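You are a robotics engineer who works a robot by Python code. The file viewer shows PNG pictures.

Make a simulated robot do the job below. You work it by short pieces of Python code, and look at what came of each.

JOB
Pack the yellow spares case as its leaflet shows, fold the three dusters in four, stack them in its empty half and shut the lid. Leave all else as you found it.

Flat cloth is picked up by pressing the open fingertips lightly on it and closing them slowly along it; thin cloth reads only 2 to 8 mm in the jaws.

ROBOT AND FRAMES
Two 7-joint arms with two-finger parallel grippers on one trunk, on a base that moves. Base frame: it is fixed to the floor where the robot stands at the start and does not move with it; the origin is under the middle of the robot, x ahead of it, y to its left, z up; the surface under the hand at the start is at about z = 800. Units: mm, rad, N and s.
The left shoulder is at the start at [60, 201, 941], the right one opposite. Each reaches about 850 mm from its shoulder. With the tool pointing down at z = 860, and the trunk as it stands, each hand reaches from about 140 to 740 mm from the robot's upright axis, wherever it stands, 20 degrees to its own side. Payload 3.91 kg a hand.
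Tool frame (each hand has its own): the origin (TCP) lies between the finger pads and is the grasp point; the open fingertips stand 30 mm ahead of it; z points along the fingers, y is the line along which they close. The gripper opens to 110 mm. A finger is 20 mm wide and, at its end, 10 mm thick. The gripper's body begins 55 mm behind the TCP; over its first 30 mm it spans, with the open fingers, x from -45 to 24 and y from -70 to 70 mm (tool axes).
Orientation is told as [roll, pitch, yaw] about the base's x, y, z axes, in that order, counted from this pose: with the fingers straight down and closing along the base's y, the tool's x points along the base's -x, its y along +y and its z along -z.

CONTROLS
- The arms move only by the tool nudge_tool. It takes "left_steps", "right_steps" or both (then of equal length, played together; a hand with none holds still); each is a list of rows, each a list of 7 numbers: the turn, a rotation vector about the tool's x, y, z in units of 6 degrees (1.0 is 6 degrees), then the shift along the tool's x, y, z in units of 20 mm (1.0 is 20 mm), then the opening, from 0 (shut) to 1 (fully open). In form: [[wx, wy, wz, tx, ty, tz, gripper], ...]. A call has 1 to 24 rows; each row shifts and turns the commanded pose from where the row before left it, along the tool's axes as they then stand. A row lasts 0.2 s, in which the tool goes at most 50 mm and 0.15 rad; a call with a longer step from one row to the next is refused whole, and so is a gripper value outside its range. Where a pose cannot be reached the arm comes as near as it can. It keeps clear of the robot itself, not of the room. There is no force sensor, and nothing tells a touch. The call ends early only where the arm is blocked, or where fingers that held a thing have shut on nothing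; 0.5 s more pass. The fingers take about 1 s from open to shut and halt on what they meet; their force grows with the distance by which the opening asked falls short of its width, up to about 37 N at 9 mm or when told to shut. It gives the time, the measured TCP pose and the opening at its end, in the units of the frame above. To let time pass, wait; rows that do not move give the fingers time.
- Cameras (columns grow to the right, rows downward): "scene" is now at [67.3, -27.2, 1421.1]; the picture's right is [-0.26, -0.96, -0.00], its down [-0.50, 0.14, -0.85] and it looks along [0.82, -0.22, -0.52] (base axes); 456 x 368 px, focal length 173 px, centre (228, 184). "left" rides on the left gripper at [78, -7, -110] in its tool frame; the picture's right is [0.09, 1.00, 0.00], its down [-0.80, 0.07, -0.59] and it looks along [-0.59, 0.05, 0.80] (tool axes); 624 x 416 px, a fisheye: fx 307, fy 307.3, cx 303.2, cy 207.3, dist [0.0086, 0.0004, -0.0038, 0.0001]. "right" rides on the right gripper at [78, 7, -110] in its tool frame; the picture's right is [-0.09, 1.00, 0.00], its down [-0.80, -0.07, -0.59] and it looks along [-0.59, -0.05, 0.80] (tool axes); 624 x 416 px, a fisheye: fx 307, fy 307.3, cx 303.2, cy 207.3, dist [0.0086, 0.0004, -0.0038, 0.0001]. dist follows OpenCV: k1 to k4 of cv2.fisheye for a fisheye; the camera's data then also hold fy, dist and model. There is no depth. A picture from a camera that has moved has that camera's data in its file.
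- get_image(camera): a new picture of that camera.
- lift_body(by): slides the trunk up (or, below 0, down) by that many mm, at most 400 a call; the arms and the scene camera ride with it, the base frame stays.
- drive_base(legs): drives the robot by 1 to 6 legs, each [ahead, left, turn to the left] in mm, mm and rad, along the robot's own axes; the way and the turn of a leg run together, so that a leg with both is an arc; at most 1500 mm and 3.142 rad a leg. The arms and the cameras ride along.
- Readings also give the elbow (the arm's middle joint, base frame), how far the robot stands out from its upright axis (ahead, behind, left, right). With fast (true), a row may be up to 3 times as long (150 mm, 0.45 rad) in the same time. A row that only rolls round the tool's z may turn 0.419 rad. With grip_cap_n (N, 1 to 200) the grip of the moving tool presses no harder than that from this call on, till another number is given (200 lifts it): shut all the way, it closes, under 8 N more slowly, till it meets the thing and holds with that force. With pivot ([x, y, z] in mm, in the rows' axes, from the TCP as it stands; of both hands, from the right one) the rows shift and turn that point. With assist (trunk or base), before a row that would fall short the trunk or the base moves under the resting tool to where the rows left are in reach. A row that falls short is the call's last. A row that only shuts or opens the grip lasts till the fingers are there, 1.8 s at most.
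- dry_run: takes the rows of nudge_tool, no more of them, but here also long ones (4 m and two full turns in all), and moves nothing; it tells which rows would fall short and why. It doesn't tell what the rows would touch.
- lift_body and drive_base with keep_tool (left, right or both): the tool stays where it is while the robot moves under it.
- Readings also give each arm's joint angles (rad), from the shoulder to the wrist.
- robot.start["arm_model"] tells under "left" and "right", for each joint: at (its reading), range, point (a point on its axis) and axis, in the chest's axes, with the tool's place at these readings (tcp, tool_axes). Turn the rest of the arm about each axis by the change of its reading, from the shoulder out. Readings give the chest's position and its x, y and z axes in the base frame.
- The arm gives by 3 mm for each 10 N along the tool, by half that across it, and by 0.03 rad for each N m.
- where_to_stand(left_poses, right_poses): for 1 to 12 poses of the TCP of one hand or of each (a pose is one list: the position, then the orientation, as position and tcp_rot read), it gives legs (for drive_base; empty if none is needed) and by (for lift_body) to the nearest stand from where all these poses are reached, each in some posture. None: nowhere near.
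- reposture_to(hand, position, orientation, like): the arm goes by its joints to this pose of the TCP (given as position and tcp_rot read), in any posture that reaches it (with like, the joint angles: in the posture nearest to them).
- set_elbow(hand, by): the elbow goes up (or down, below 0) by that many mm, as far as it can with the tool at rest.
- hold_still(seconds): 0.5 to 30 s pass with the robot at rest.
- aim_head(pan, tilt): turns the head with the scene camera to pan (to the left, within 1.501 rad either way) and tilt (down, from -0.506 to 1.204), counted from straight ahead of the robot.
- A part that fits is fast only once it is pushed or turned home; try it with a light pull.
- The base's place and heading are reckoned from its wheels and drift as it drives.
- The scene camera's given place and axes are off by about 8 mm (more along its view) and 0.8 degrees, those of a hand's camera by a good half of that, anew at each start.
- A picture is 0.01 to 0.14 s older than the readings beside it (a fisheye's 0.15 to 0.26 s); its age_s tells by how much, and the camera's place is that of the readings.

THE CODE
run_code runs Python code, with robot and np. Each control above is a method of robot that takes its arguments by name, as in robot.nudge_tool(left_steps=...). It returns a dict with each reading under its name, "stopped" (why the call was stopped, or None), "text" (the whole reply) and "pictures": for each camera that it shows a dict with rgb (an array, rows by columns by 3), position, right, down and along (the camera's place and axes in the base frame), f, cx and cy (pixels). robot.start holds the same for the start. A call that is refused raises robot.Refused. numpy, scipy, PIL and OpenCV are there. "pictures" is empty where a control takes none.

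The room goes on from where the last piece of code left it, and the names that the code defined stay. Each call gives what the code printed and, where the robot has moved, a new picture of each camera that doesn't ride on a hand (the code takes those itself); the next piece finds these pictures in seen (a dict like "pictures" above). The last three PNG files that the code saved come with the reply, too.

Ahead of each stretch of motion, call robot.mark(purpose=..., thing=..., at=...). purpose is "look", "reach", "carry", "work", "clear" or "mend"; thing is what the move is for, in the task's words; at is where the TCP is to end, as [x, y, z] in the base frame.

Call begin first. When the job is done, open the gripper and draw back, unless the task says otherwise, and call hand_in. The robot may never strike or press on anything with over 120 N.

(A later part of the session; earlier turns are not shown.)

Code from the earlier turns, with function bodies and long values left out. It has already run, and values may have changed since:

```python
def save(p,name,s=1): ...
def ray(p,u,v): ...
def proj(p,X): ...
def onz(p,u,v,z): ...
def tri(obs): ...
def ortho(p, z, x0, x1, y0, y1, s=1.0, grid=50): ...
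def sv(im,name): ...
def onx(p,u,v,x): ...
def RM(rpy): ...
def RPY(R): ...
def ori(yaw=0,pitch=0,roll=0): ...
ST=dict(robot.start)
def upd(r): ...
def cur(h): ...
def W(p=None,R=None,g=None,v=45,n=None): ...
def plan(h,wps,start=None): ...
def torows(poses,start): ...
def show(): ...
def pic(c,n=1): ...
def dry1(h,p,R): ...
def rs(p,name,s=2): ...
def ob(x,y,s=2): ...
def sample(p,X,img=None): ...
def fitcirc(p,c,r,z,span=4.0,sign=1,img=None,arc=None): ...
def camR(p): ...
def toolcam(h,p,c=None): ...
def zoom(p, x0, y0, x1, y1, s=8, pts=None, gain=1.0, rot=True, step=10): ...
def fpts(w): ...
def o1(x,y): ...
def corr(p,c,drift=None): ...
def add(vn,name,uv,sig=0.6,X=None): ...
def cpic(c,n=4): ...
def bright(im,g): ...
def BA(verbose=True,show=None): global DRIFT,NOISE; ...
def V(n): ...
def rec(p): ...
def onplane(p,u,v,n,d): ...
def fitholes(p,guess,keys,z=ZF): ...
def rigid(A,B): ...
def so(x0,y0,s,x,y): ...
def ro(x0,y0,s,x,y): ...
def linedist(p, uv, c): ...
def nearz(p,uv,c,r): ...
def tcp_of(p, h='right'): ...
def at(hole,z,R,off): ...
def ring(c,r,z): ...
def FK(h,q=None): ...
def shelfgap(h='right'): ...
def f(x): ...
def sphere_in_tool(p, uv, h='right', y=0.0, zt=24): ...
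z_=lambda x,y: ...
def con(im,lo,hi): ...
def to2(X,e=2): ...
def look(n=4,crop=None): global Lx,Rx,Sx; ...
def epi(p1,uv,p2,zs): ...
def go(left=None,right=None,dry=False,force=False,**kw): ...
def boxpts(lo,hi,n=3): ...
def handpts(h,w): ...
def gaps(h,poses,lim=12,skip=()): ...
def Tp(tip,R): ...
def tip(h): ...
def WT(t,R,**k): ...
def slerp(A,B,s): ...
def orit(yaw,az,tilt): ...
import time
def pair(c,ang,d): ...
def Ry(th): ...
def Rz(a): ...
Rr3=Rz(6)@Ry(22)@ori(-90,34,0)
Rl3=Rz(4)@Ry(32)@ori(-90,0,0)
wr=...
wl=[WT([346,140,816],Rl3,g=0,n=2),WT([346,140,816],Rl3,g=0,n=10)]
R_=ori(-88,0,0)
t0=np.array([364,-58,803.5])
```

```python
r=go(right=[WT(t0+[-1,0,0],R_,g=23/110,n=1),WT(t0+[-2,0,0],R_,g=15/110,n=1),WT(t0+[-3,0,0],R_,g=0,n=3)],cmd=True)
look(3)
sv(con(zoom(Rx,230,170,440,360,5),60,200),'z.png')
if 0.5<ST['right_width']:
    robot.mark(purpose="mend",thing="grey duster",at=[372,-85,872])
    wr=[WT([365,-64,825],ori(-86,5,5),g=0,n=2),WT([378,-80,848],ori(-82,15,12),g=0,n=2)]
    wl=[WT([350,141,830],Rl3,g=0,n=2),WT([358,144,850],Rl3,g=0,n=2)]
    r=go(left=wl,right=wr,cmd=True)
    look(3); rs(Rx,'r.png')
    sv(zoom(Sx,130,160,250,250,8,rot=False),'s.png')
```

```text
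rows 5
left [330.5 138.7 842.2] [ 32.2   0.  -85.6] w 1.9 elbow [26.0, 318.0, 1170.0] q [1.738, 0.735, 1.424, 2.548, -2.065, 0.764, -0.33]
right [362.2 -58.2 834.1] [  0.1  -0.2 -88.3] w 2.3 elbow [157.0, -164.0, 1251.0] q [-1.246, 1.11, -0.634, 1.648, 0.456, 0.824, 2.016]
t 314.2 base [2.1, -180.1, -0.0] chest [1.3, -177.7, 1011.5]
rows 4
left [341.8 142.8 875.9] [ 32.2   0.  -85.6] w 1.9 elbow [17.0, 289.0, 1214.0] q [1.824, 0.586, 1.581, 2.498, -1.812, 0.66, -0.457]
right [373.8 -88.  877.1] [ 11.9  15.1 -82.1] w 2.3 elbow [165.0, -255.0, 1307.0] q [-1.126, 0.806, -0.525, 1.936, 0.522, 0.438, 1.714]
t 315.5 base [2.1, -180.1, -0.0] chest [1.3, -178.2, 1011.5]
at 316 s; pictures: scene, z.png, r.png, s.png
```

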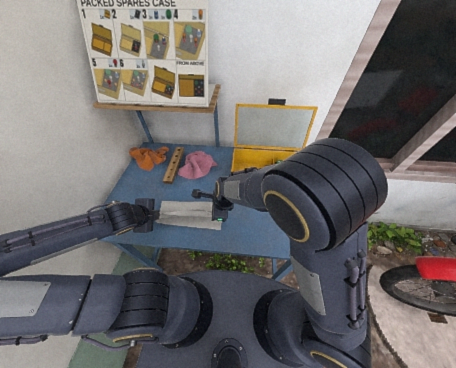

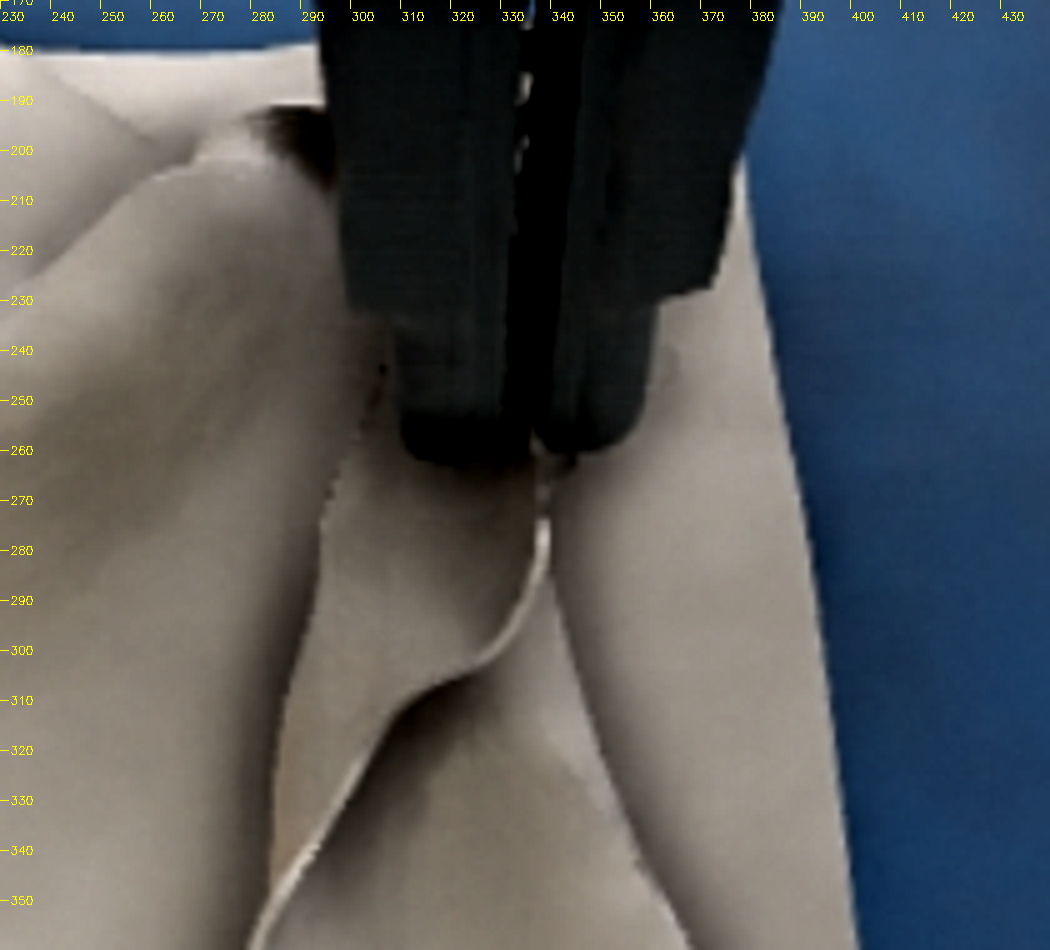

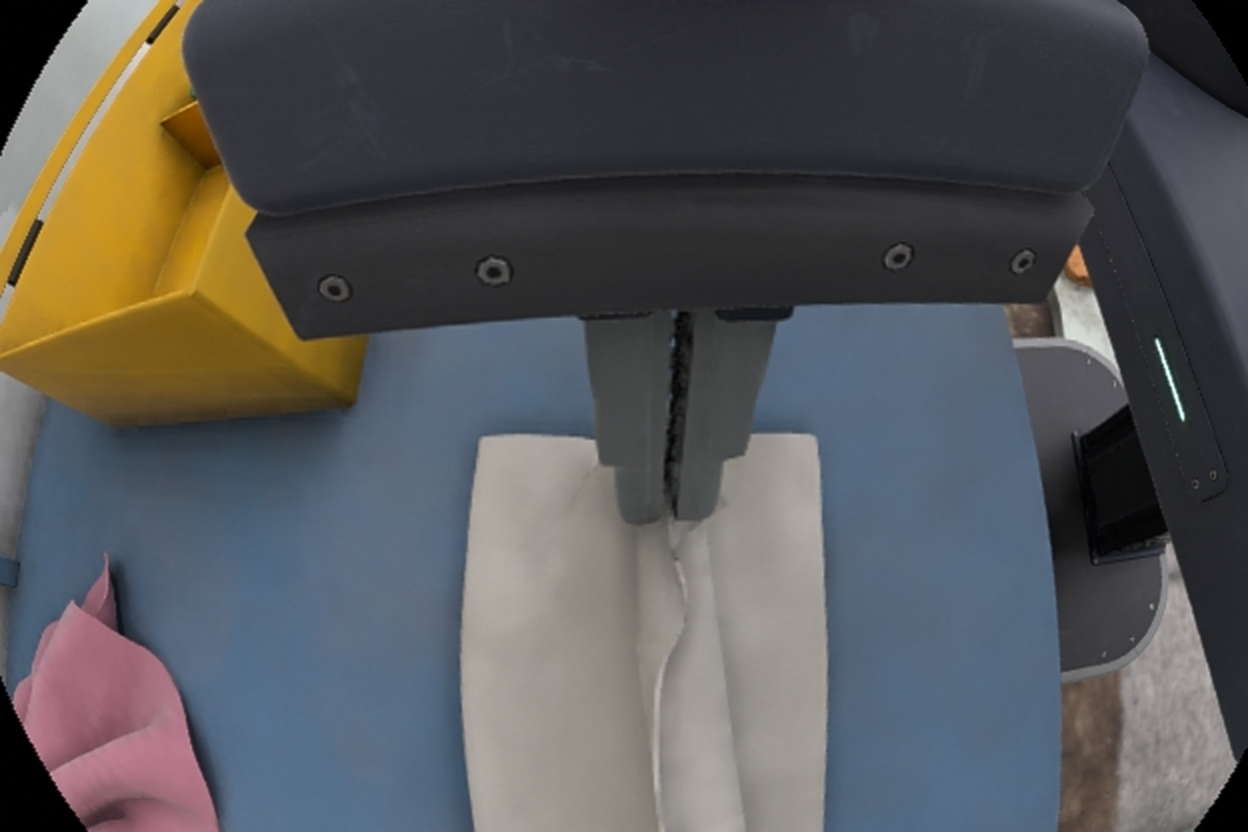

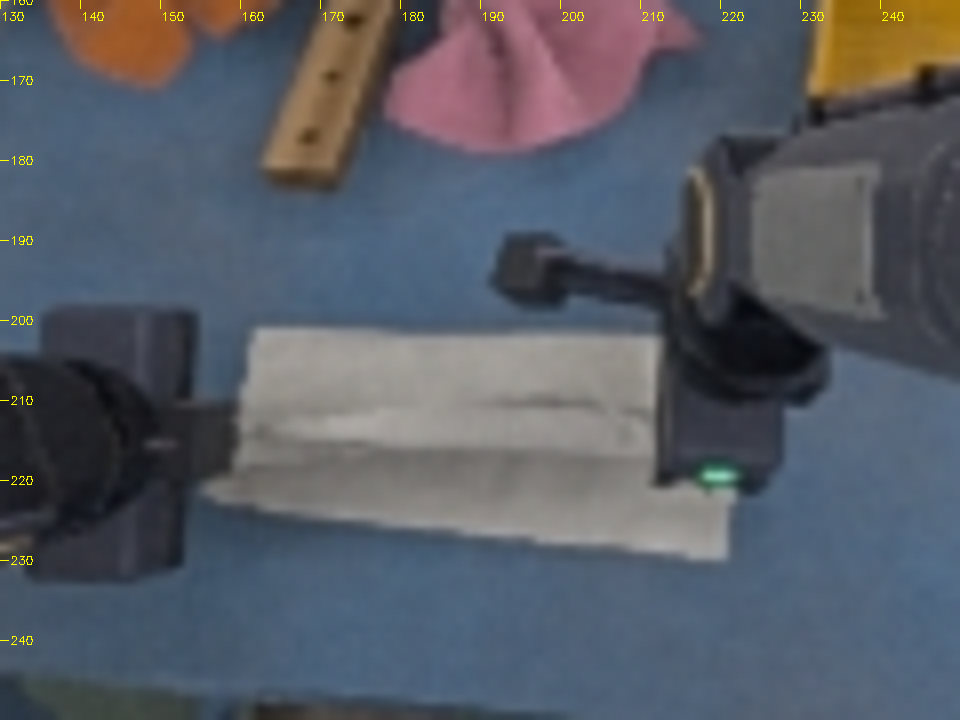

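```python
print(np.round(onz(Rx,*ob(817,435),801),1),np.round(onz(Rx,*ob(481,436),803),1),np.round(onz(Sx,155,221.3,801),1),np.round(onz(Sx,161.5,201,803),1))
wr=[WT([392,-94,872],Ry(32)@ori(-90,30,0),g=0,n=4)]
wl=[WT([385,149,872],Ry(42)@ori(-90,8,0),g=0,n=4)]
r=go(left=wl,right=wr,cmd=True)
look(3); rs(Rx,'r.png'); rs(Lx,'l.png')
sv(zoom(Sx,130,160,250,250,8,rot=False),'s.png')
```

```text
[ 332.4 -106.4  801. ] [ 455.3 -112.2  803. ] [343.3 166.  801. ] [441.7 171.2 803. ]
rows 4
left [365.4 141.3 894.9] [ 42.4   5.7 -84.6] w 1.9 elbow [31.0, 305.0, 1194.0] q [1.728, 0.656, 1.578, 2.545, -2.145, 0.82, -0.204]
right [ 378.7 -106.1  895.3] [ 36.   25.5 -72.6] w 2.3 elbow [222.0, -369.0, 1308.0] q [-0.613, 0.63, 0.052, 2.241, 0.44, -0.283, 1.508]
t 316.8 base [2.1, -180.1, -0.0] chest [1.5, -178.4, 1011.5]
at 317 s; pictures: scene, r.png, l.png, s.png
```

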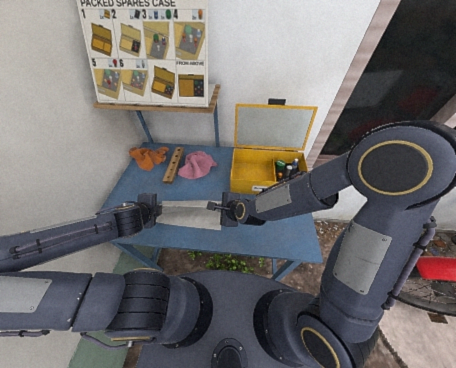

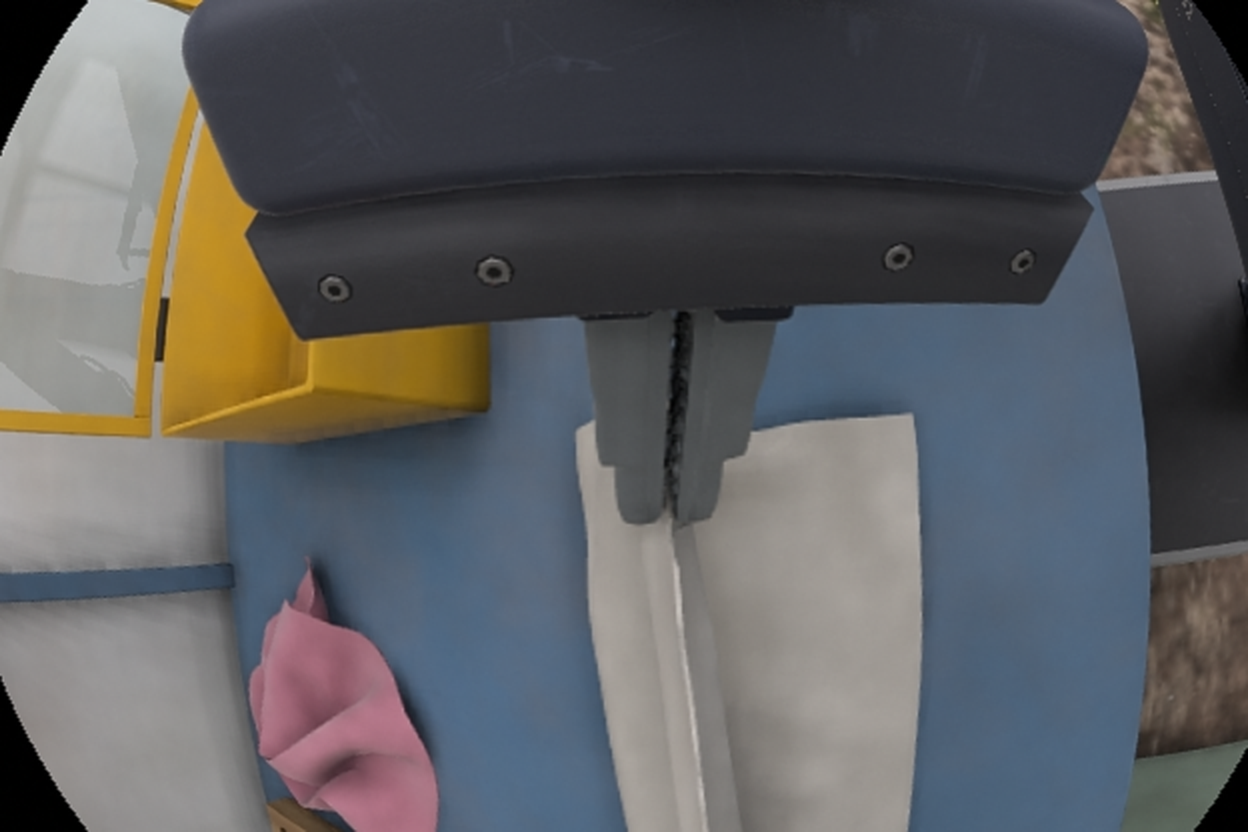

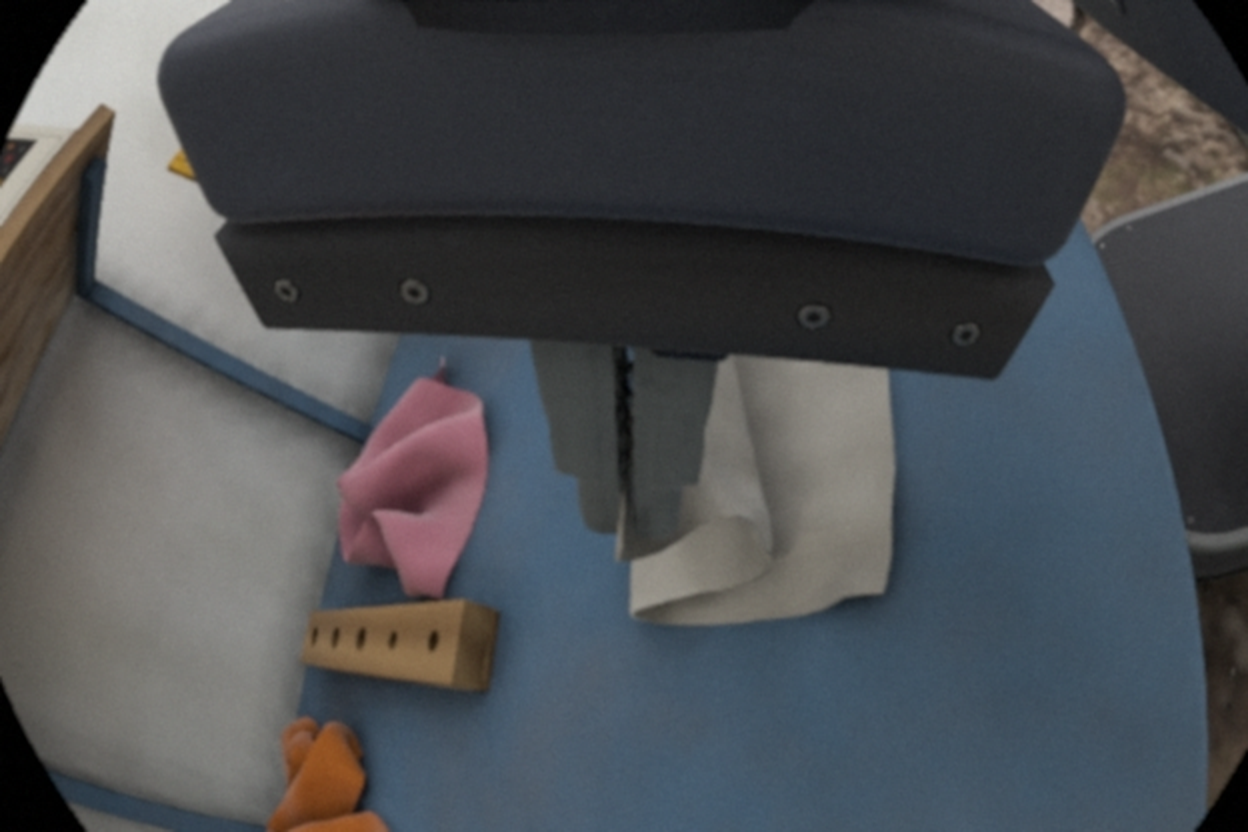

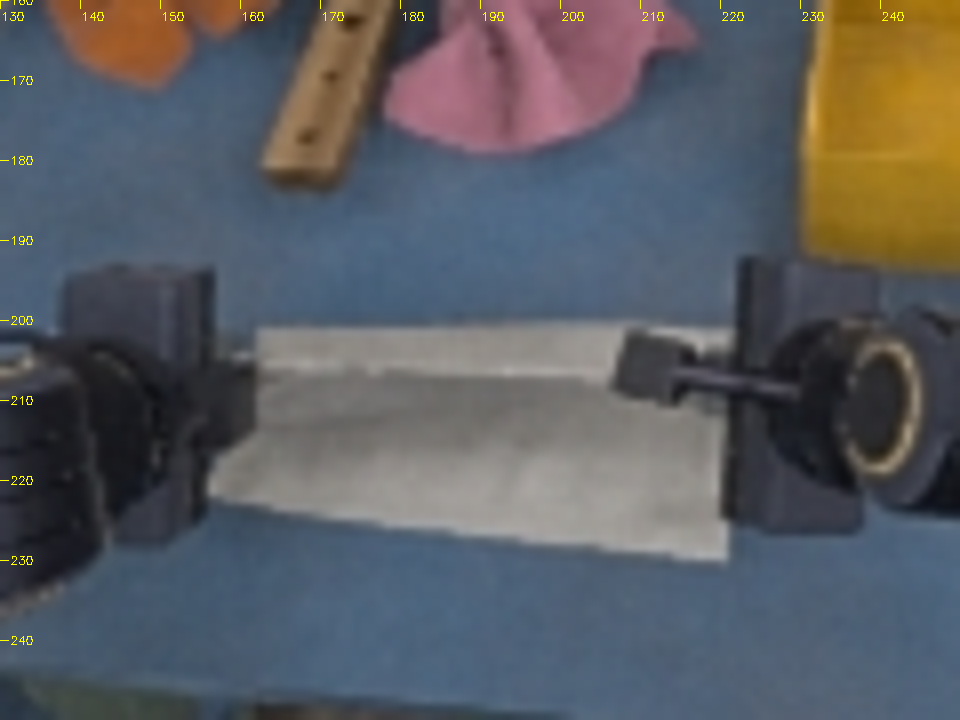

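```python
print(np.round(onz(Lx,*ob(886,594),801),1),np.round(onz(Rx,*ob(912,414),801),1))
robot.mark(purpose="work",thing="grey duster",at=[335,-105,860])
path=[((425,935),20,30,2),((475,938),18,28,2),((518,895),20,26,2),((498,912),22,26,1),((455,918),25,28,2),((405,901),28,30,2),((366,864),30,30,2),((349,836),32,30,2)]
wr=[WT([x,-96,z],Ry(th)@ori(-90,p_,0),g=0,n=n) for (x,z),th,p_,n in path]
wl=[WT([x+13,147,z],Ry(th+6)@ori(-92,8,0),g=0,n=n) for (x,z),th,p_,n in path]
print(gaps('left',plan('left',wl),lim=20),gaps('right',plan('right',wr),lim=20))
print(go(left=wl,right=wr,cmd=True,dry=True)['text'])
```

```text
[344.4 161.1 801. ] [ 333.2 -106.9  801. ]
{} {}
rows 16 every row is in reach
every row is in reach
at 317 s; pictures: scene
```

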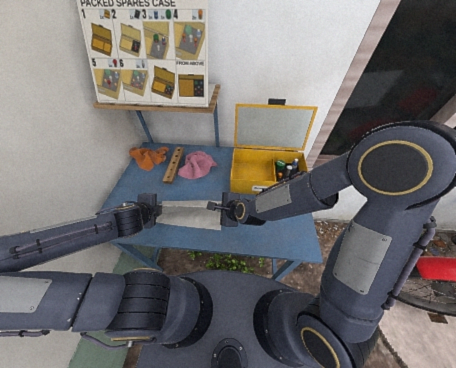

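```python
r=go(left=wl,right=wr,cmd=True)
look(3); rs(Rx,'r.png'); rs(Lx,'l.png')
sv(zoom(Sx,130,160,250,250,8,rot=False),'s.png')
```

```text
rows 16
left [344.4 139.3 860.4] [ 38.7   7.3 -86.8] w 1.9 elbow [45.0, 307.0, 1193.0] q [1.66, 0.656, 1.382, 2.59, -2.29, 0.819, -0.147]
right [ 336.8 -108.1  859.8] [ 36.1  25.7 -72.4] w 2.3 elbow [252.0, -355.0, 1288.0] q [-0.559, 0.74, 0.169, 2.363, 0.41, -0.525, 1.555]
t 320.5 base [2.1, -180.1, -0.0] chest [1.5, -178.4, 1011.5]
at 320 s; pictures: scene, r.png, l.png, s.png
```

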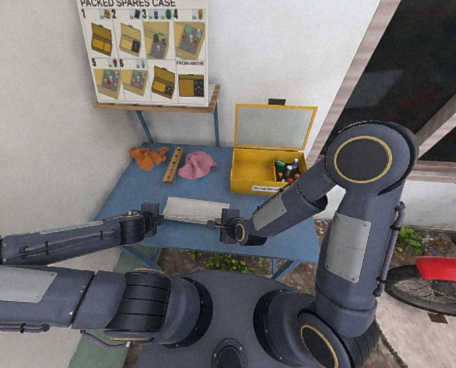

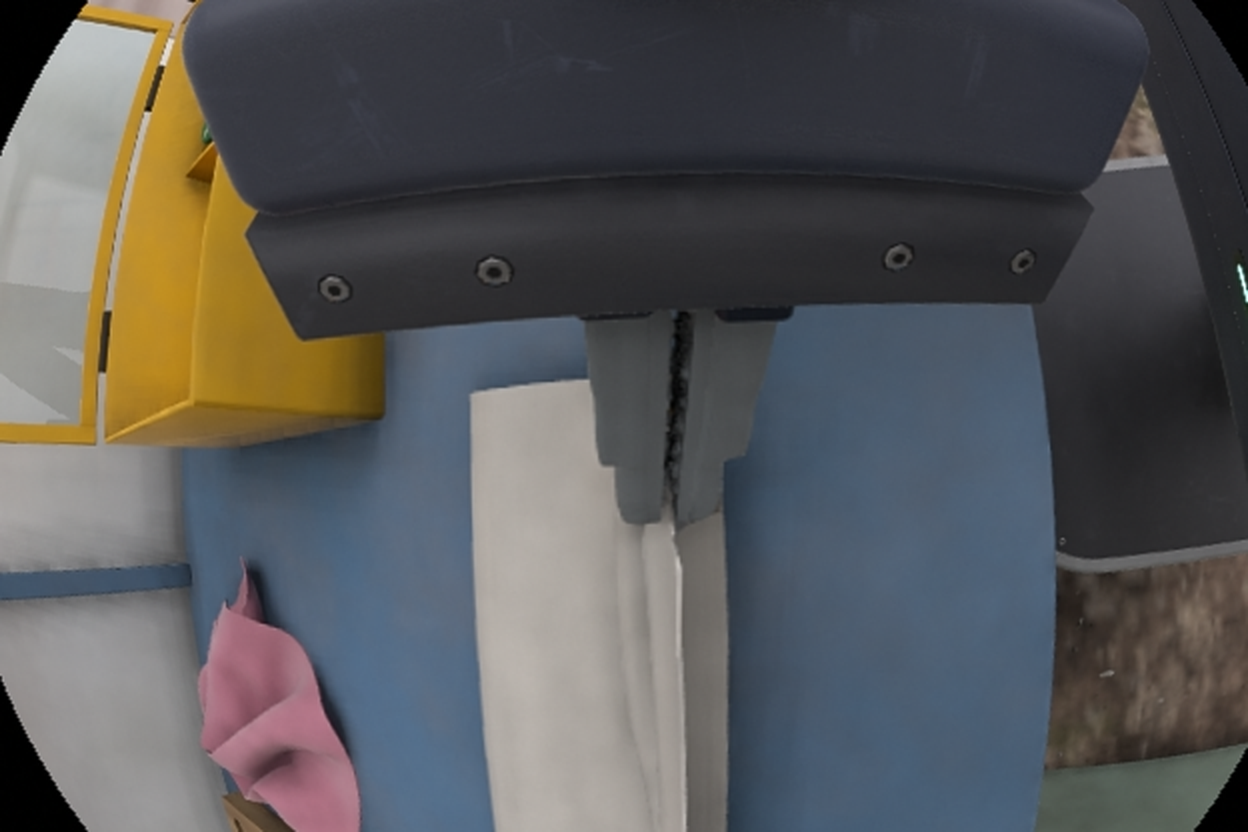

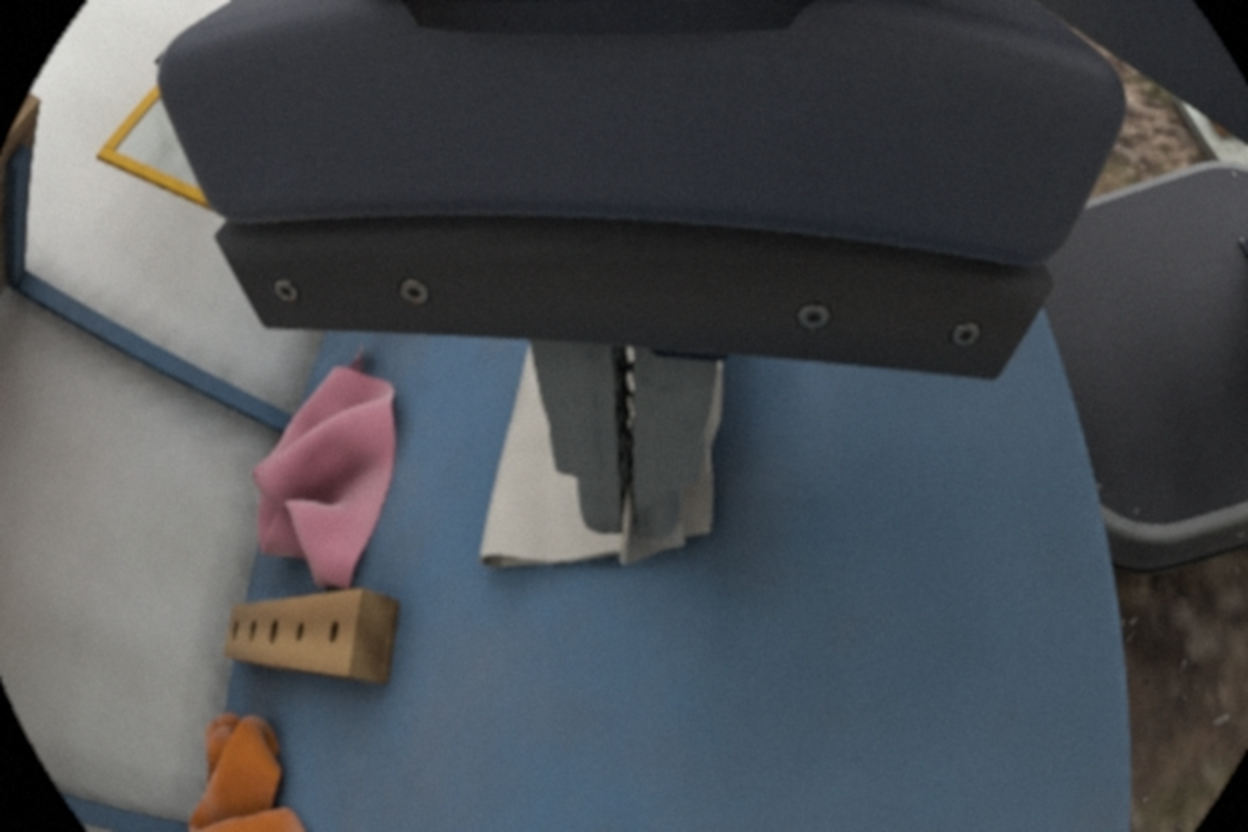

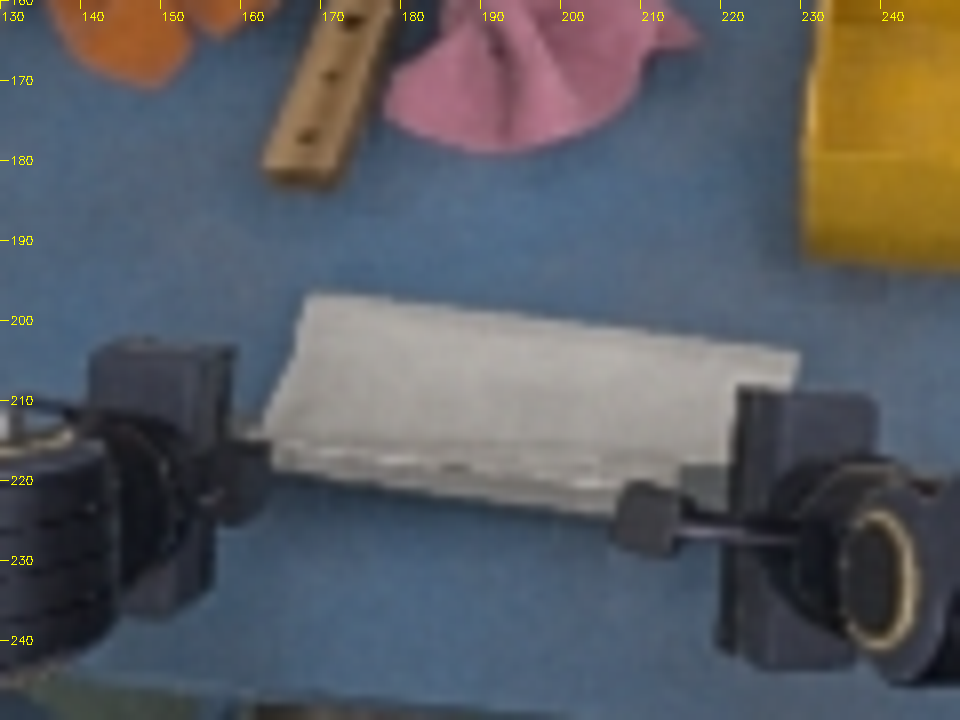

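```python
print('fold',np.round(onz(Sx,168.3,197,804),1),np.round(onz(Sx,230,204,804),1),np.round(onz(Rx,*ob(471,394),804),1),np.round(onz(Lx,*ob(481,558),804),1))
print('low',np.round(onz(Lx,*ob(710,533),801),1),np.round(onz(Rx,*ob(723,515),801),1),np.round(onz(Rx,*ob(727,800),801),1),np.round(onz(Sx,164,219,801),1),np.round(onz(Sx,206,224.8,801),1))
print(np.round(tip('left'),1),np.round(tip('right'),1))
sv(con(zoom(Rx,220,170,400,416,4),80,210),'z.png')
sv(con(zoom(Lx,220,160,400,300,6),40,180),'z2.png')
```

```text
fold [465.2 146.6 804. ] [ 453.2 -137.1  804. ] [ 454.  -133.1  804. ] [475.4 137.7 804. ]
low [362.6 142.4 801. ] [350.1 -81.2 801. ] [354.   20.1 801. ] [357.3 131.8 801. ] [347.4 -48.  801. ]
[363.  143.3 837.2] [350.5 -92.7 838. ]
at 320 s; pictures: z.png, z2.png
```

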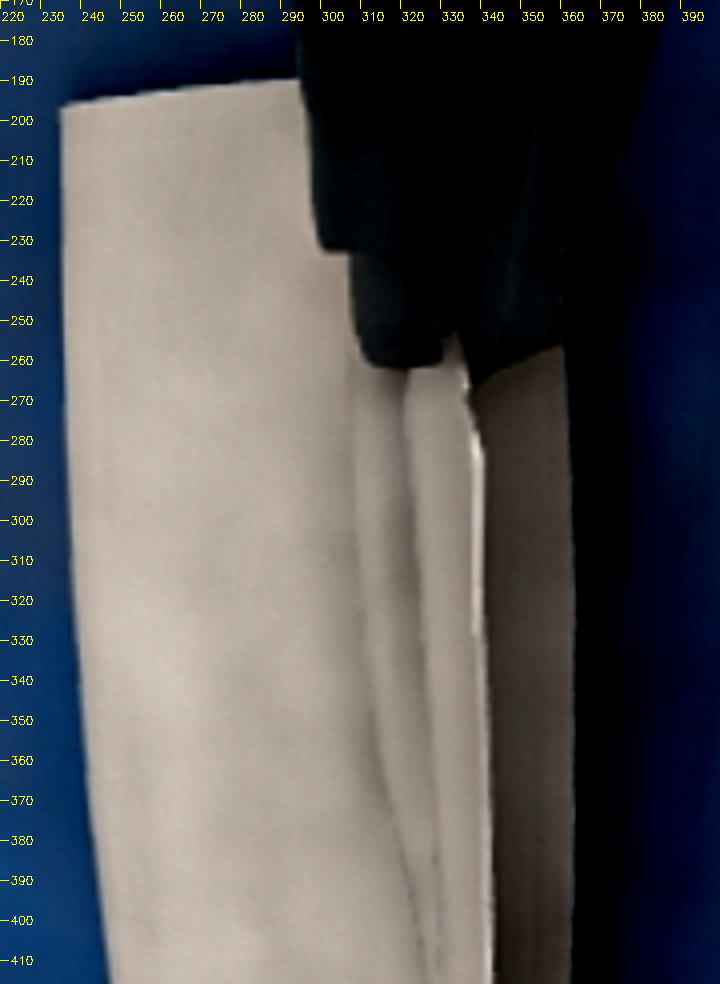

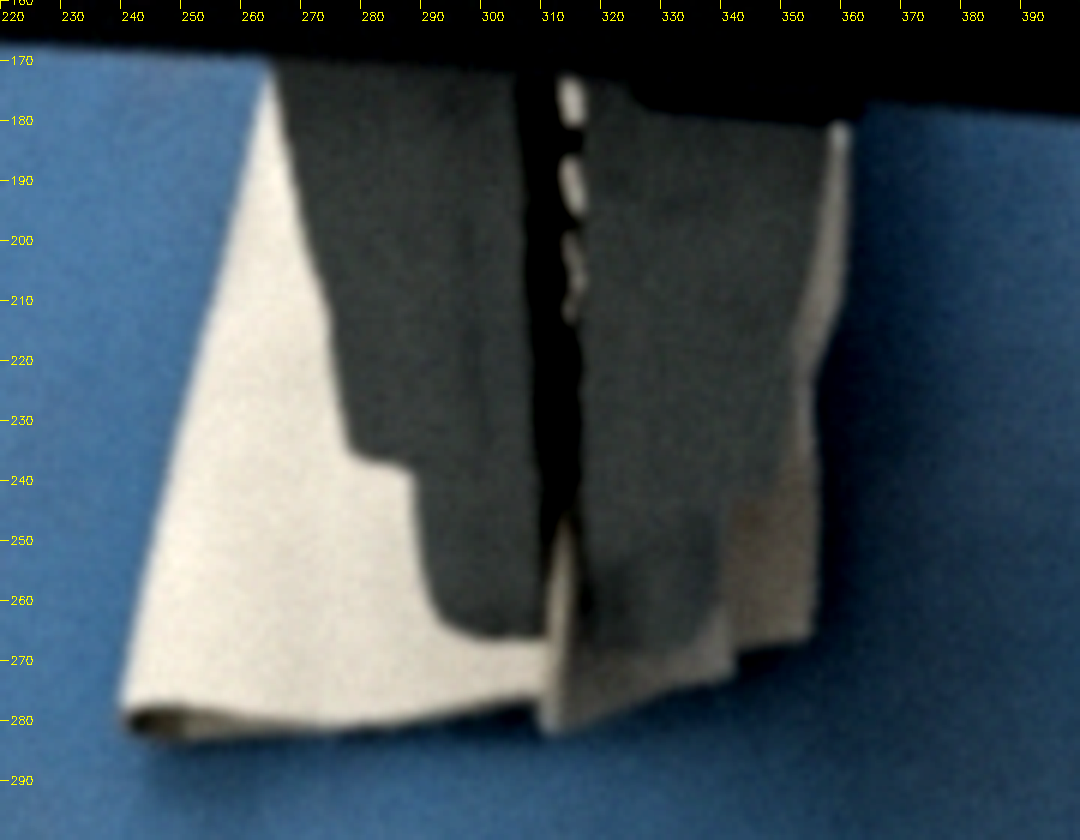

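```python
robot.mark(purpose="mend",thing="grey duster",at=[525,-105,895])
path=[((385,888),20,30,236,2),((435,912),5,30,228,2),((485,912),0,28,226,2),((525,885),8,24,228,2)]
wr=[WT([x,-104,z],Ry(th)@ori(-90,p_,0),g=0,n=n) for (x,z),th,p_,d,n in path]
wl=[WT([x+12,-104+d,z],Ry(th)@ori(-92,8,0),g=0,n=n) for (x,z),th,p_,d,n in path]
print(gaps('left',plan('left',wl),lim=25),gaps('right',plan('right',wr),lim=25))
print(go(left=wl,right=wr,dry=True)['text'])
```

```text
{} {('finger', 'caseF'): (11.8, 7), ('finger', 'caseL'): (11.8, 7)}
rows 9 every row is in reach
every row is in reach
at 320 s; pictures: scene
```

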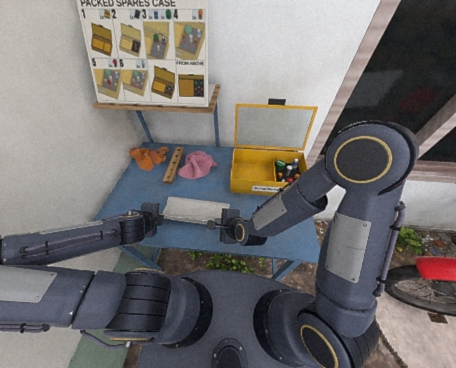

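```python
robot.mark(purpose="mend",thing="grey duster",at=[300,-85,1105])
path=[((385,-95,900),20,30,234,2),((400,-85,985),8,30,230,3),((365,-75,1055),0,32,230,3),((300,-68,1080),0,32,232,3)]
wr=[WT([x,y,z],Ry(th)@ori(-90,p_,0),g=0,n=n) for (x,y,z),th,p_,d,n in path]
wl=[WT([x+5,y+d,z],Ry(th)@ori(-92,pl_,0),g=0,n=n) for ((x,y,z),th,p_,d,n),pl_ in zip(path,(8,2,-5,-8))]
r=go(left=wl,right=wr)
time.sleep(1.0)
look(4); rs(Rx,'r.png'); rs(Lx,'l.png')
sv(con(zoom(Sx,90,150,240,270,7,rot=False),40,220),'s.png')
```

```text
rows 12
left [ 304.9  168.8 1109. ] [ -0.1  -7.7 -91.3] w 1.9 elbow [12.0, 269.0, 1236.0] q [1.894, 0.504, 2.204, 1.719, -0.616, 1.789, -1.316]
right [ 299.5  -81.2 1104.3] [  0.2  31.7 -90.3] w 2.3 elbow [84.0, -408.0, 1347.0] q [-1.297, 0.281, -0.531, 1.792, 0.342, 0.979, 2.187]
t 323.3 base [2.1, -180.1, -0.0] chest [1.1, -178.4, 1010.9]
at 325 s; pictures: scene, r.png, l.png, s.png
```

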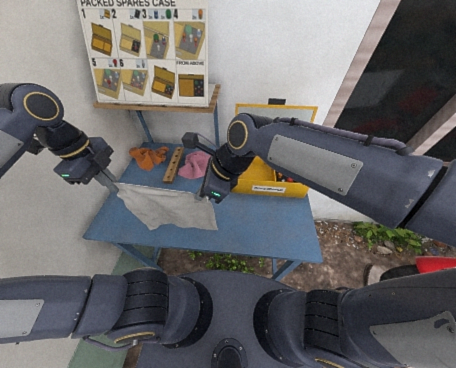

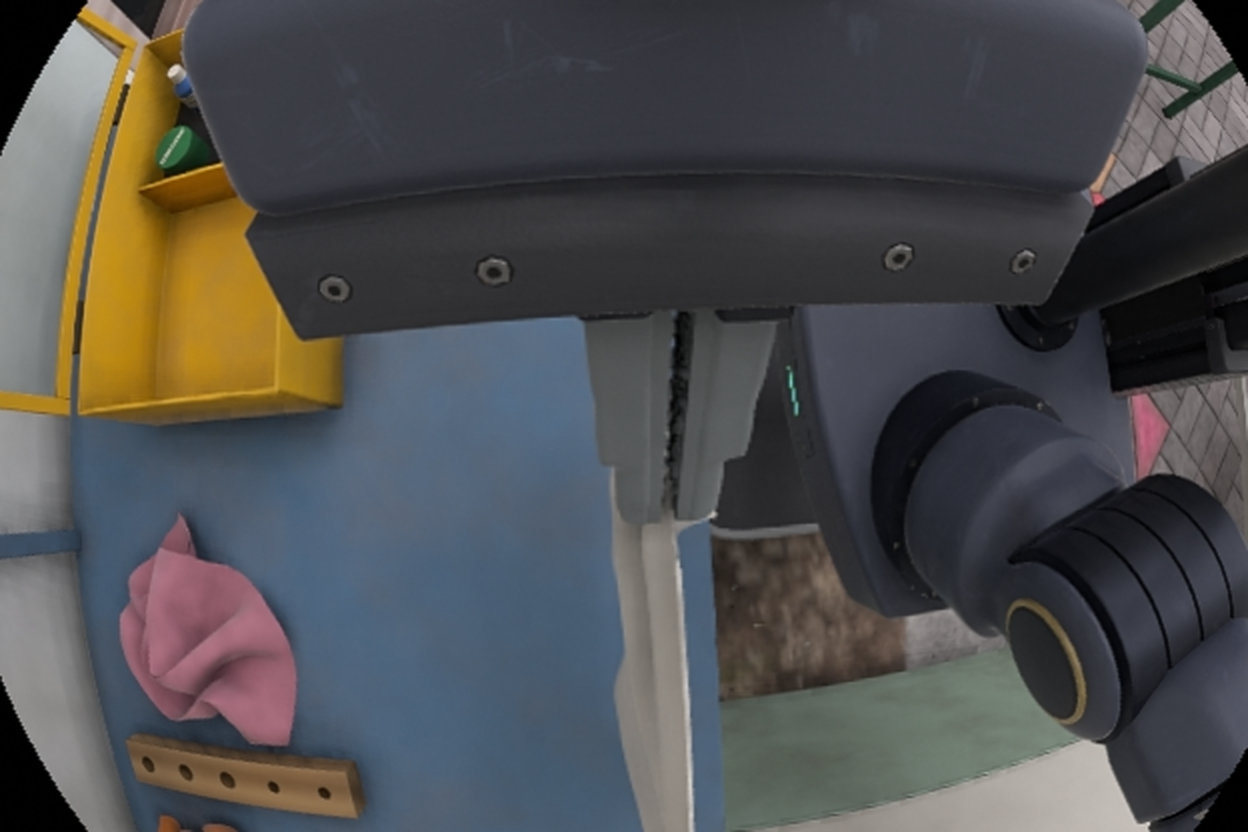

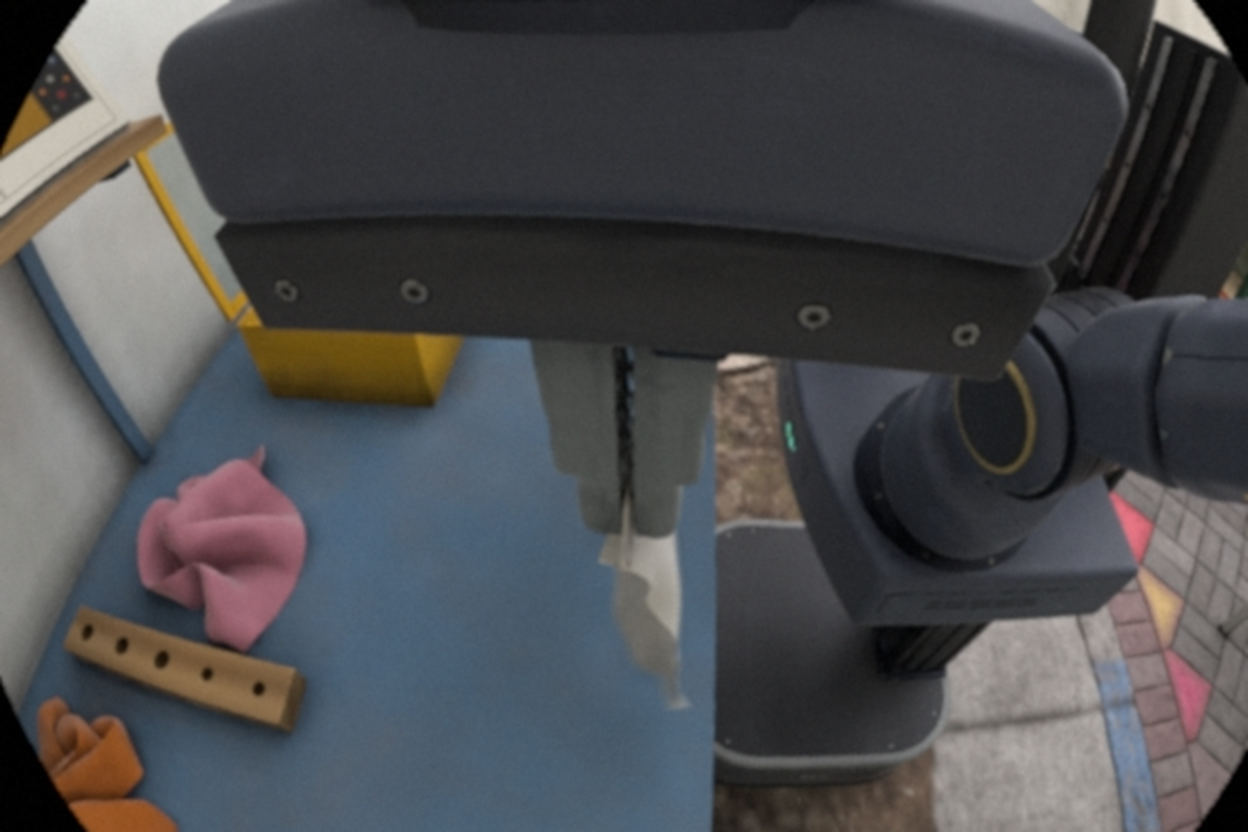

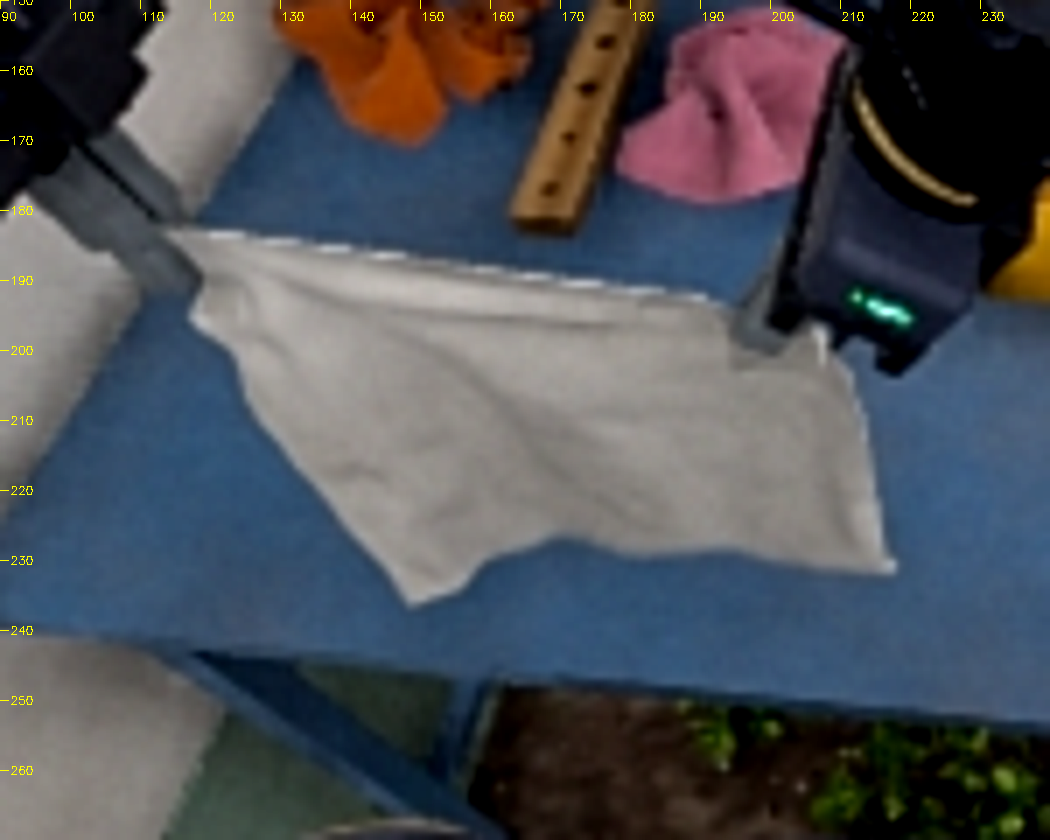

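```python
print('D',tri([(Sx,148.5,236.3),(Lx,*ob(690,706))]))
print('B',tri([(Sx,218,231.3),(Rx,*ob(715,514))]),tri([(Sx,218,231.3),(Lx,*ob(600,563))]))
print(np.round(tip('left'),1),np.round(tip('right'),1))
for uv in [(207,197),(212,204),(207.5,201.5),(191,192.7),(114,182.5),(117,195),(150,186.7),(150,194),(170,196)]:
    print(uv,[np.round(onx(Sx,*uv,x)) for x in (292,302,312)])
sv(con(zoom(Rx,290,220,380,416,5),60,220),'z.png')
sv(con(zoom(Lx,280,230,360,370,7),40,200),'z2.png')
look(10); sv(con(zoom(Sx,170,175,230,240,16,rot=False),60,220),'s.png')
```

```text
D (array([267.1, 146.6, 840.6]), [2.7, 2.7])
B (array([266.7, -79.9, 937. ]), [35.2, 35.2]) (array([368.9, -76.8, 648.4]), [18.9, 18.9])
[ 304.7  164.8 1079.3] [ 299.7  -65.4 1078.8]
(207, 197) [array([ 292.,  -92., 1089.]), array([ 302.,  -88., 1074.]), array([ 312.,  -85., 1059.])]
(212, 204) [array([ 292., -102., 1057.]), array([ 302.,  -99., 1040.]), array([ 312.,  -96., 1024.])]
(207.5, 201.5) [array([ 292.,  -91., 1068.]), array([ 302.,  -87., 1052.]), array([ 312.,  -84., 1036.])]
(191, 192.7) [array([ 292.,  -52., 1103.]), array([ 302.,  -47., 1089.]), array([ 312.,  -43., 1074.])]
(114, 182.5) [array([ 292.,  140., 1123.]), array([ 302.,  153., 1109.]), array([ 312.,  166., 1096.])]
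(117, 195) [array([ 292.,  163., 1066.]), array([ 302.,  177., 1049.]), array([ 312.,  191., 1033.])]
(150, 186.7) [array([ 292.,   49., 1116.]), array([ 302.,   59., 1102.]), array([ 312.,   68., 1088.])]
(150, 194) [array([ 292.,   62., 1083.]), array([ 302.,   72., 1068.]), array([ 312.,   81., 1052.])]
(170, 196) [array([ 292.,    8., 1081.]), array([ 302.,   16., 1065.]), array([ 312.,   23., 1050.])]
at 327 s; pictures: z.png, z2.png, s.png
```

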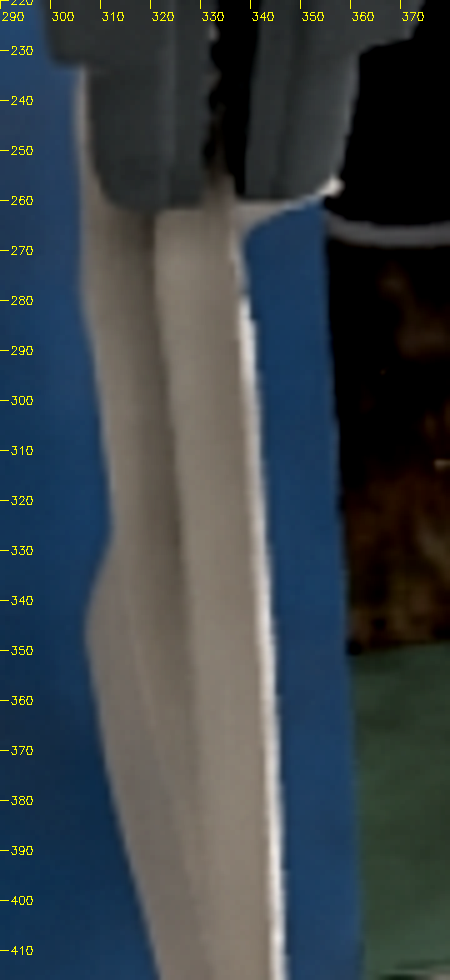

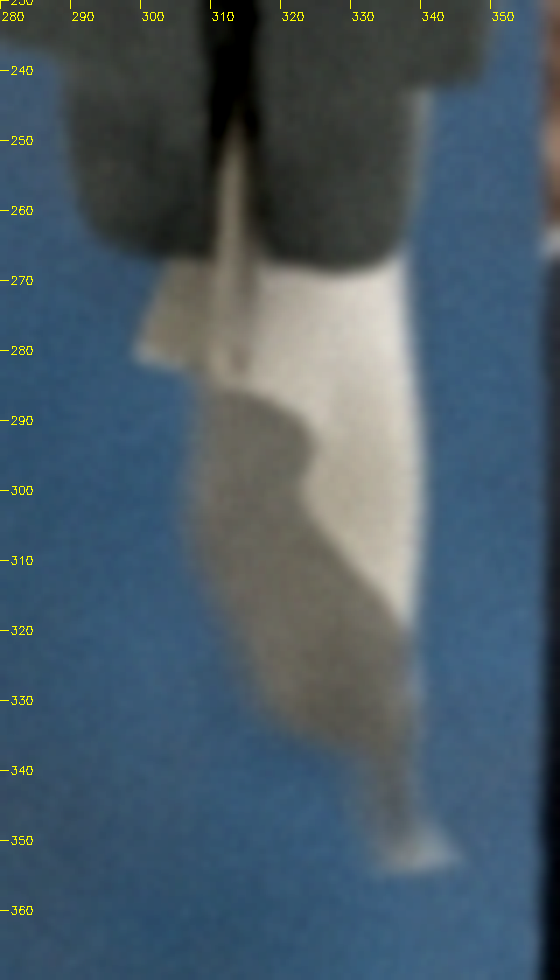

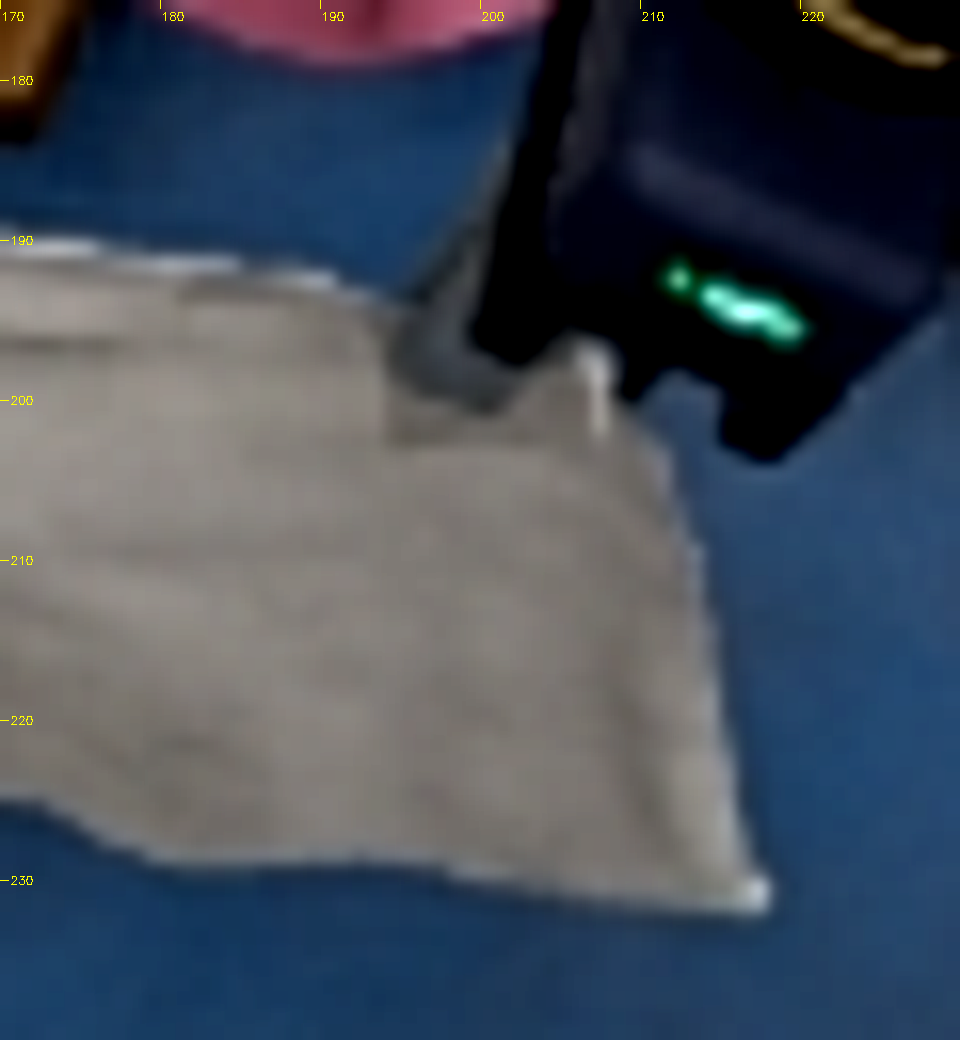

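```python
robot.mark(purpose="work",thing="grey duster",at=[503,168,910])
yl,yr=168,-59
path=[((240,1050),-5,32,0,3),((225,1000),0,32,0,2),((290,962),4,32,0,3),((400,905),6,30,2,4),((470,884),6,28,6,3),((508,880),6,26,10,3)]
wl=[WT([x,yl,z],Ry(th)@ori(-90,pl_,0),g=0,n=n) for (x,z),pl_,pr_,th,n in path]
wr=[WT([x,yr,z],Ry(th)@ori(-90,pr_,0),g=0,n=n) for (x,z),pl_,pr_,th,n in path]
print(gaps('left',plan('left',wl),lim=25),gaps('right',plan('right',wr),lim=25))
r=go(left=wl,right=wr,cmd=True)
look(3); rs(Rx,'r.png'); rs(Lx,'l.png')
sv(ortho(Sx,801,230,600,-150,250,2.5),'o.png')
```

```text
{} {}
rows 18
left [502.6 168.6 908.1] [ 10.    5.9 -88.4] w 1.9 elbow [195.0, 291.0, 1167.0] q [0.991, 0.787, 1.21, 1.684, -1.29, 1.29, -1.016]
right [502.7 -74.1 903.7] [ 10.7  25.1 -85.5] w 2.3 elbow [246.0, -277.0, 1273.0] q [-0.791, 0.902, -0.419, 1.524, 0.569, 0.648, 1.611]
t 330.9 base [2.1, -180.1, -0.0] chest [2.4, -178.0, 1011.4]
at 331 s; pictures: scene, r.png, l.png, o.png
```

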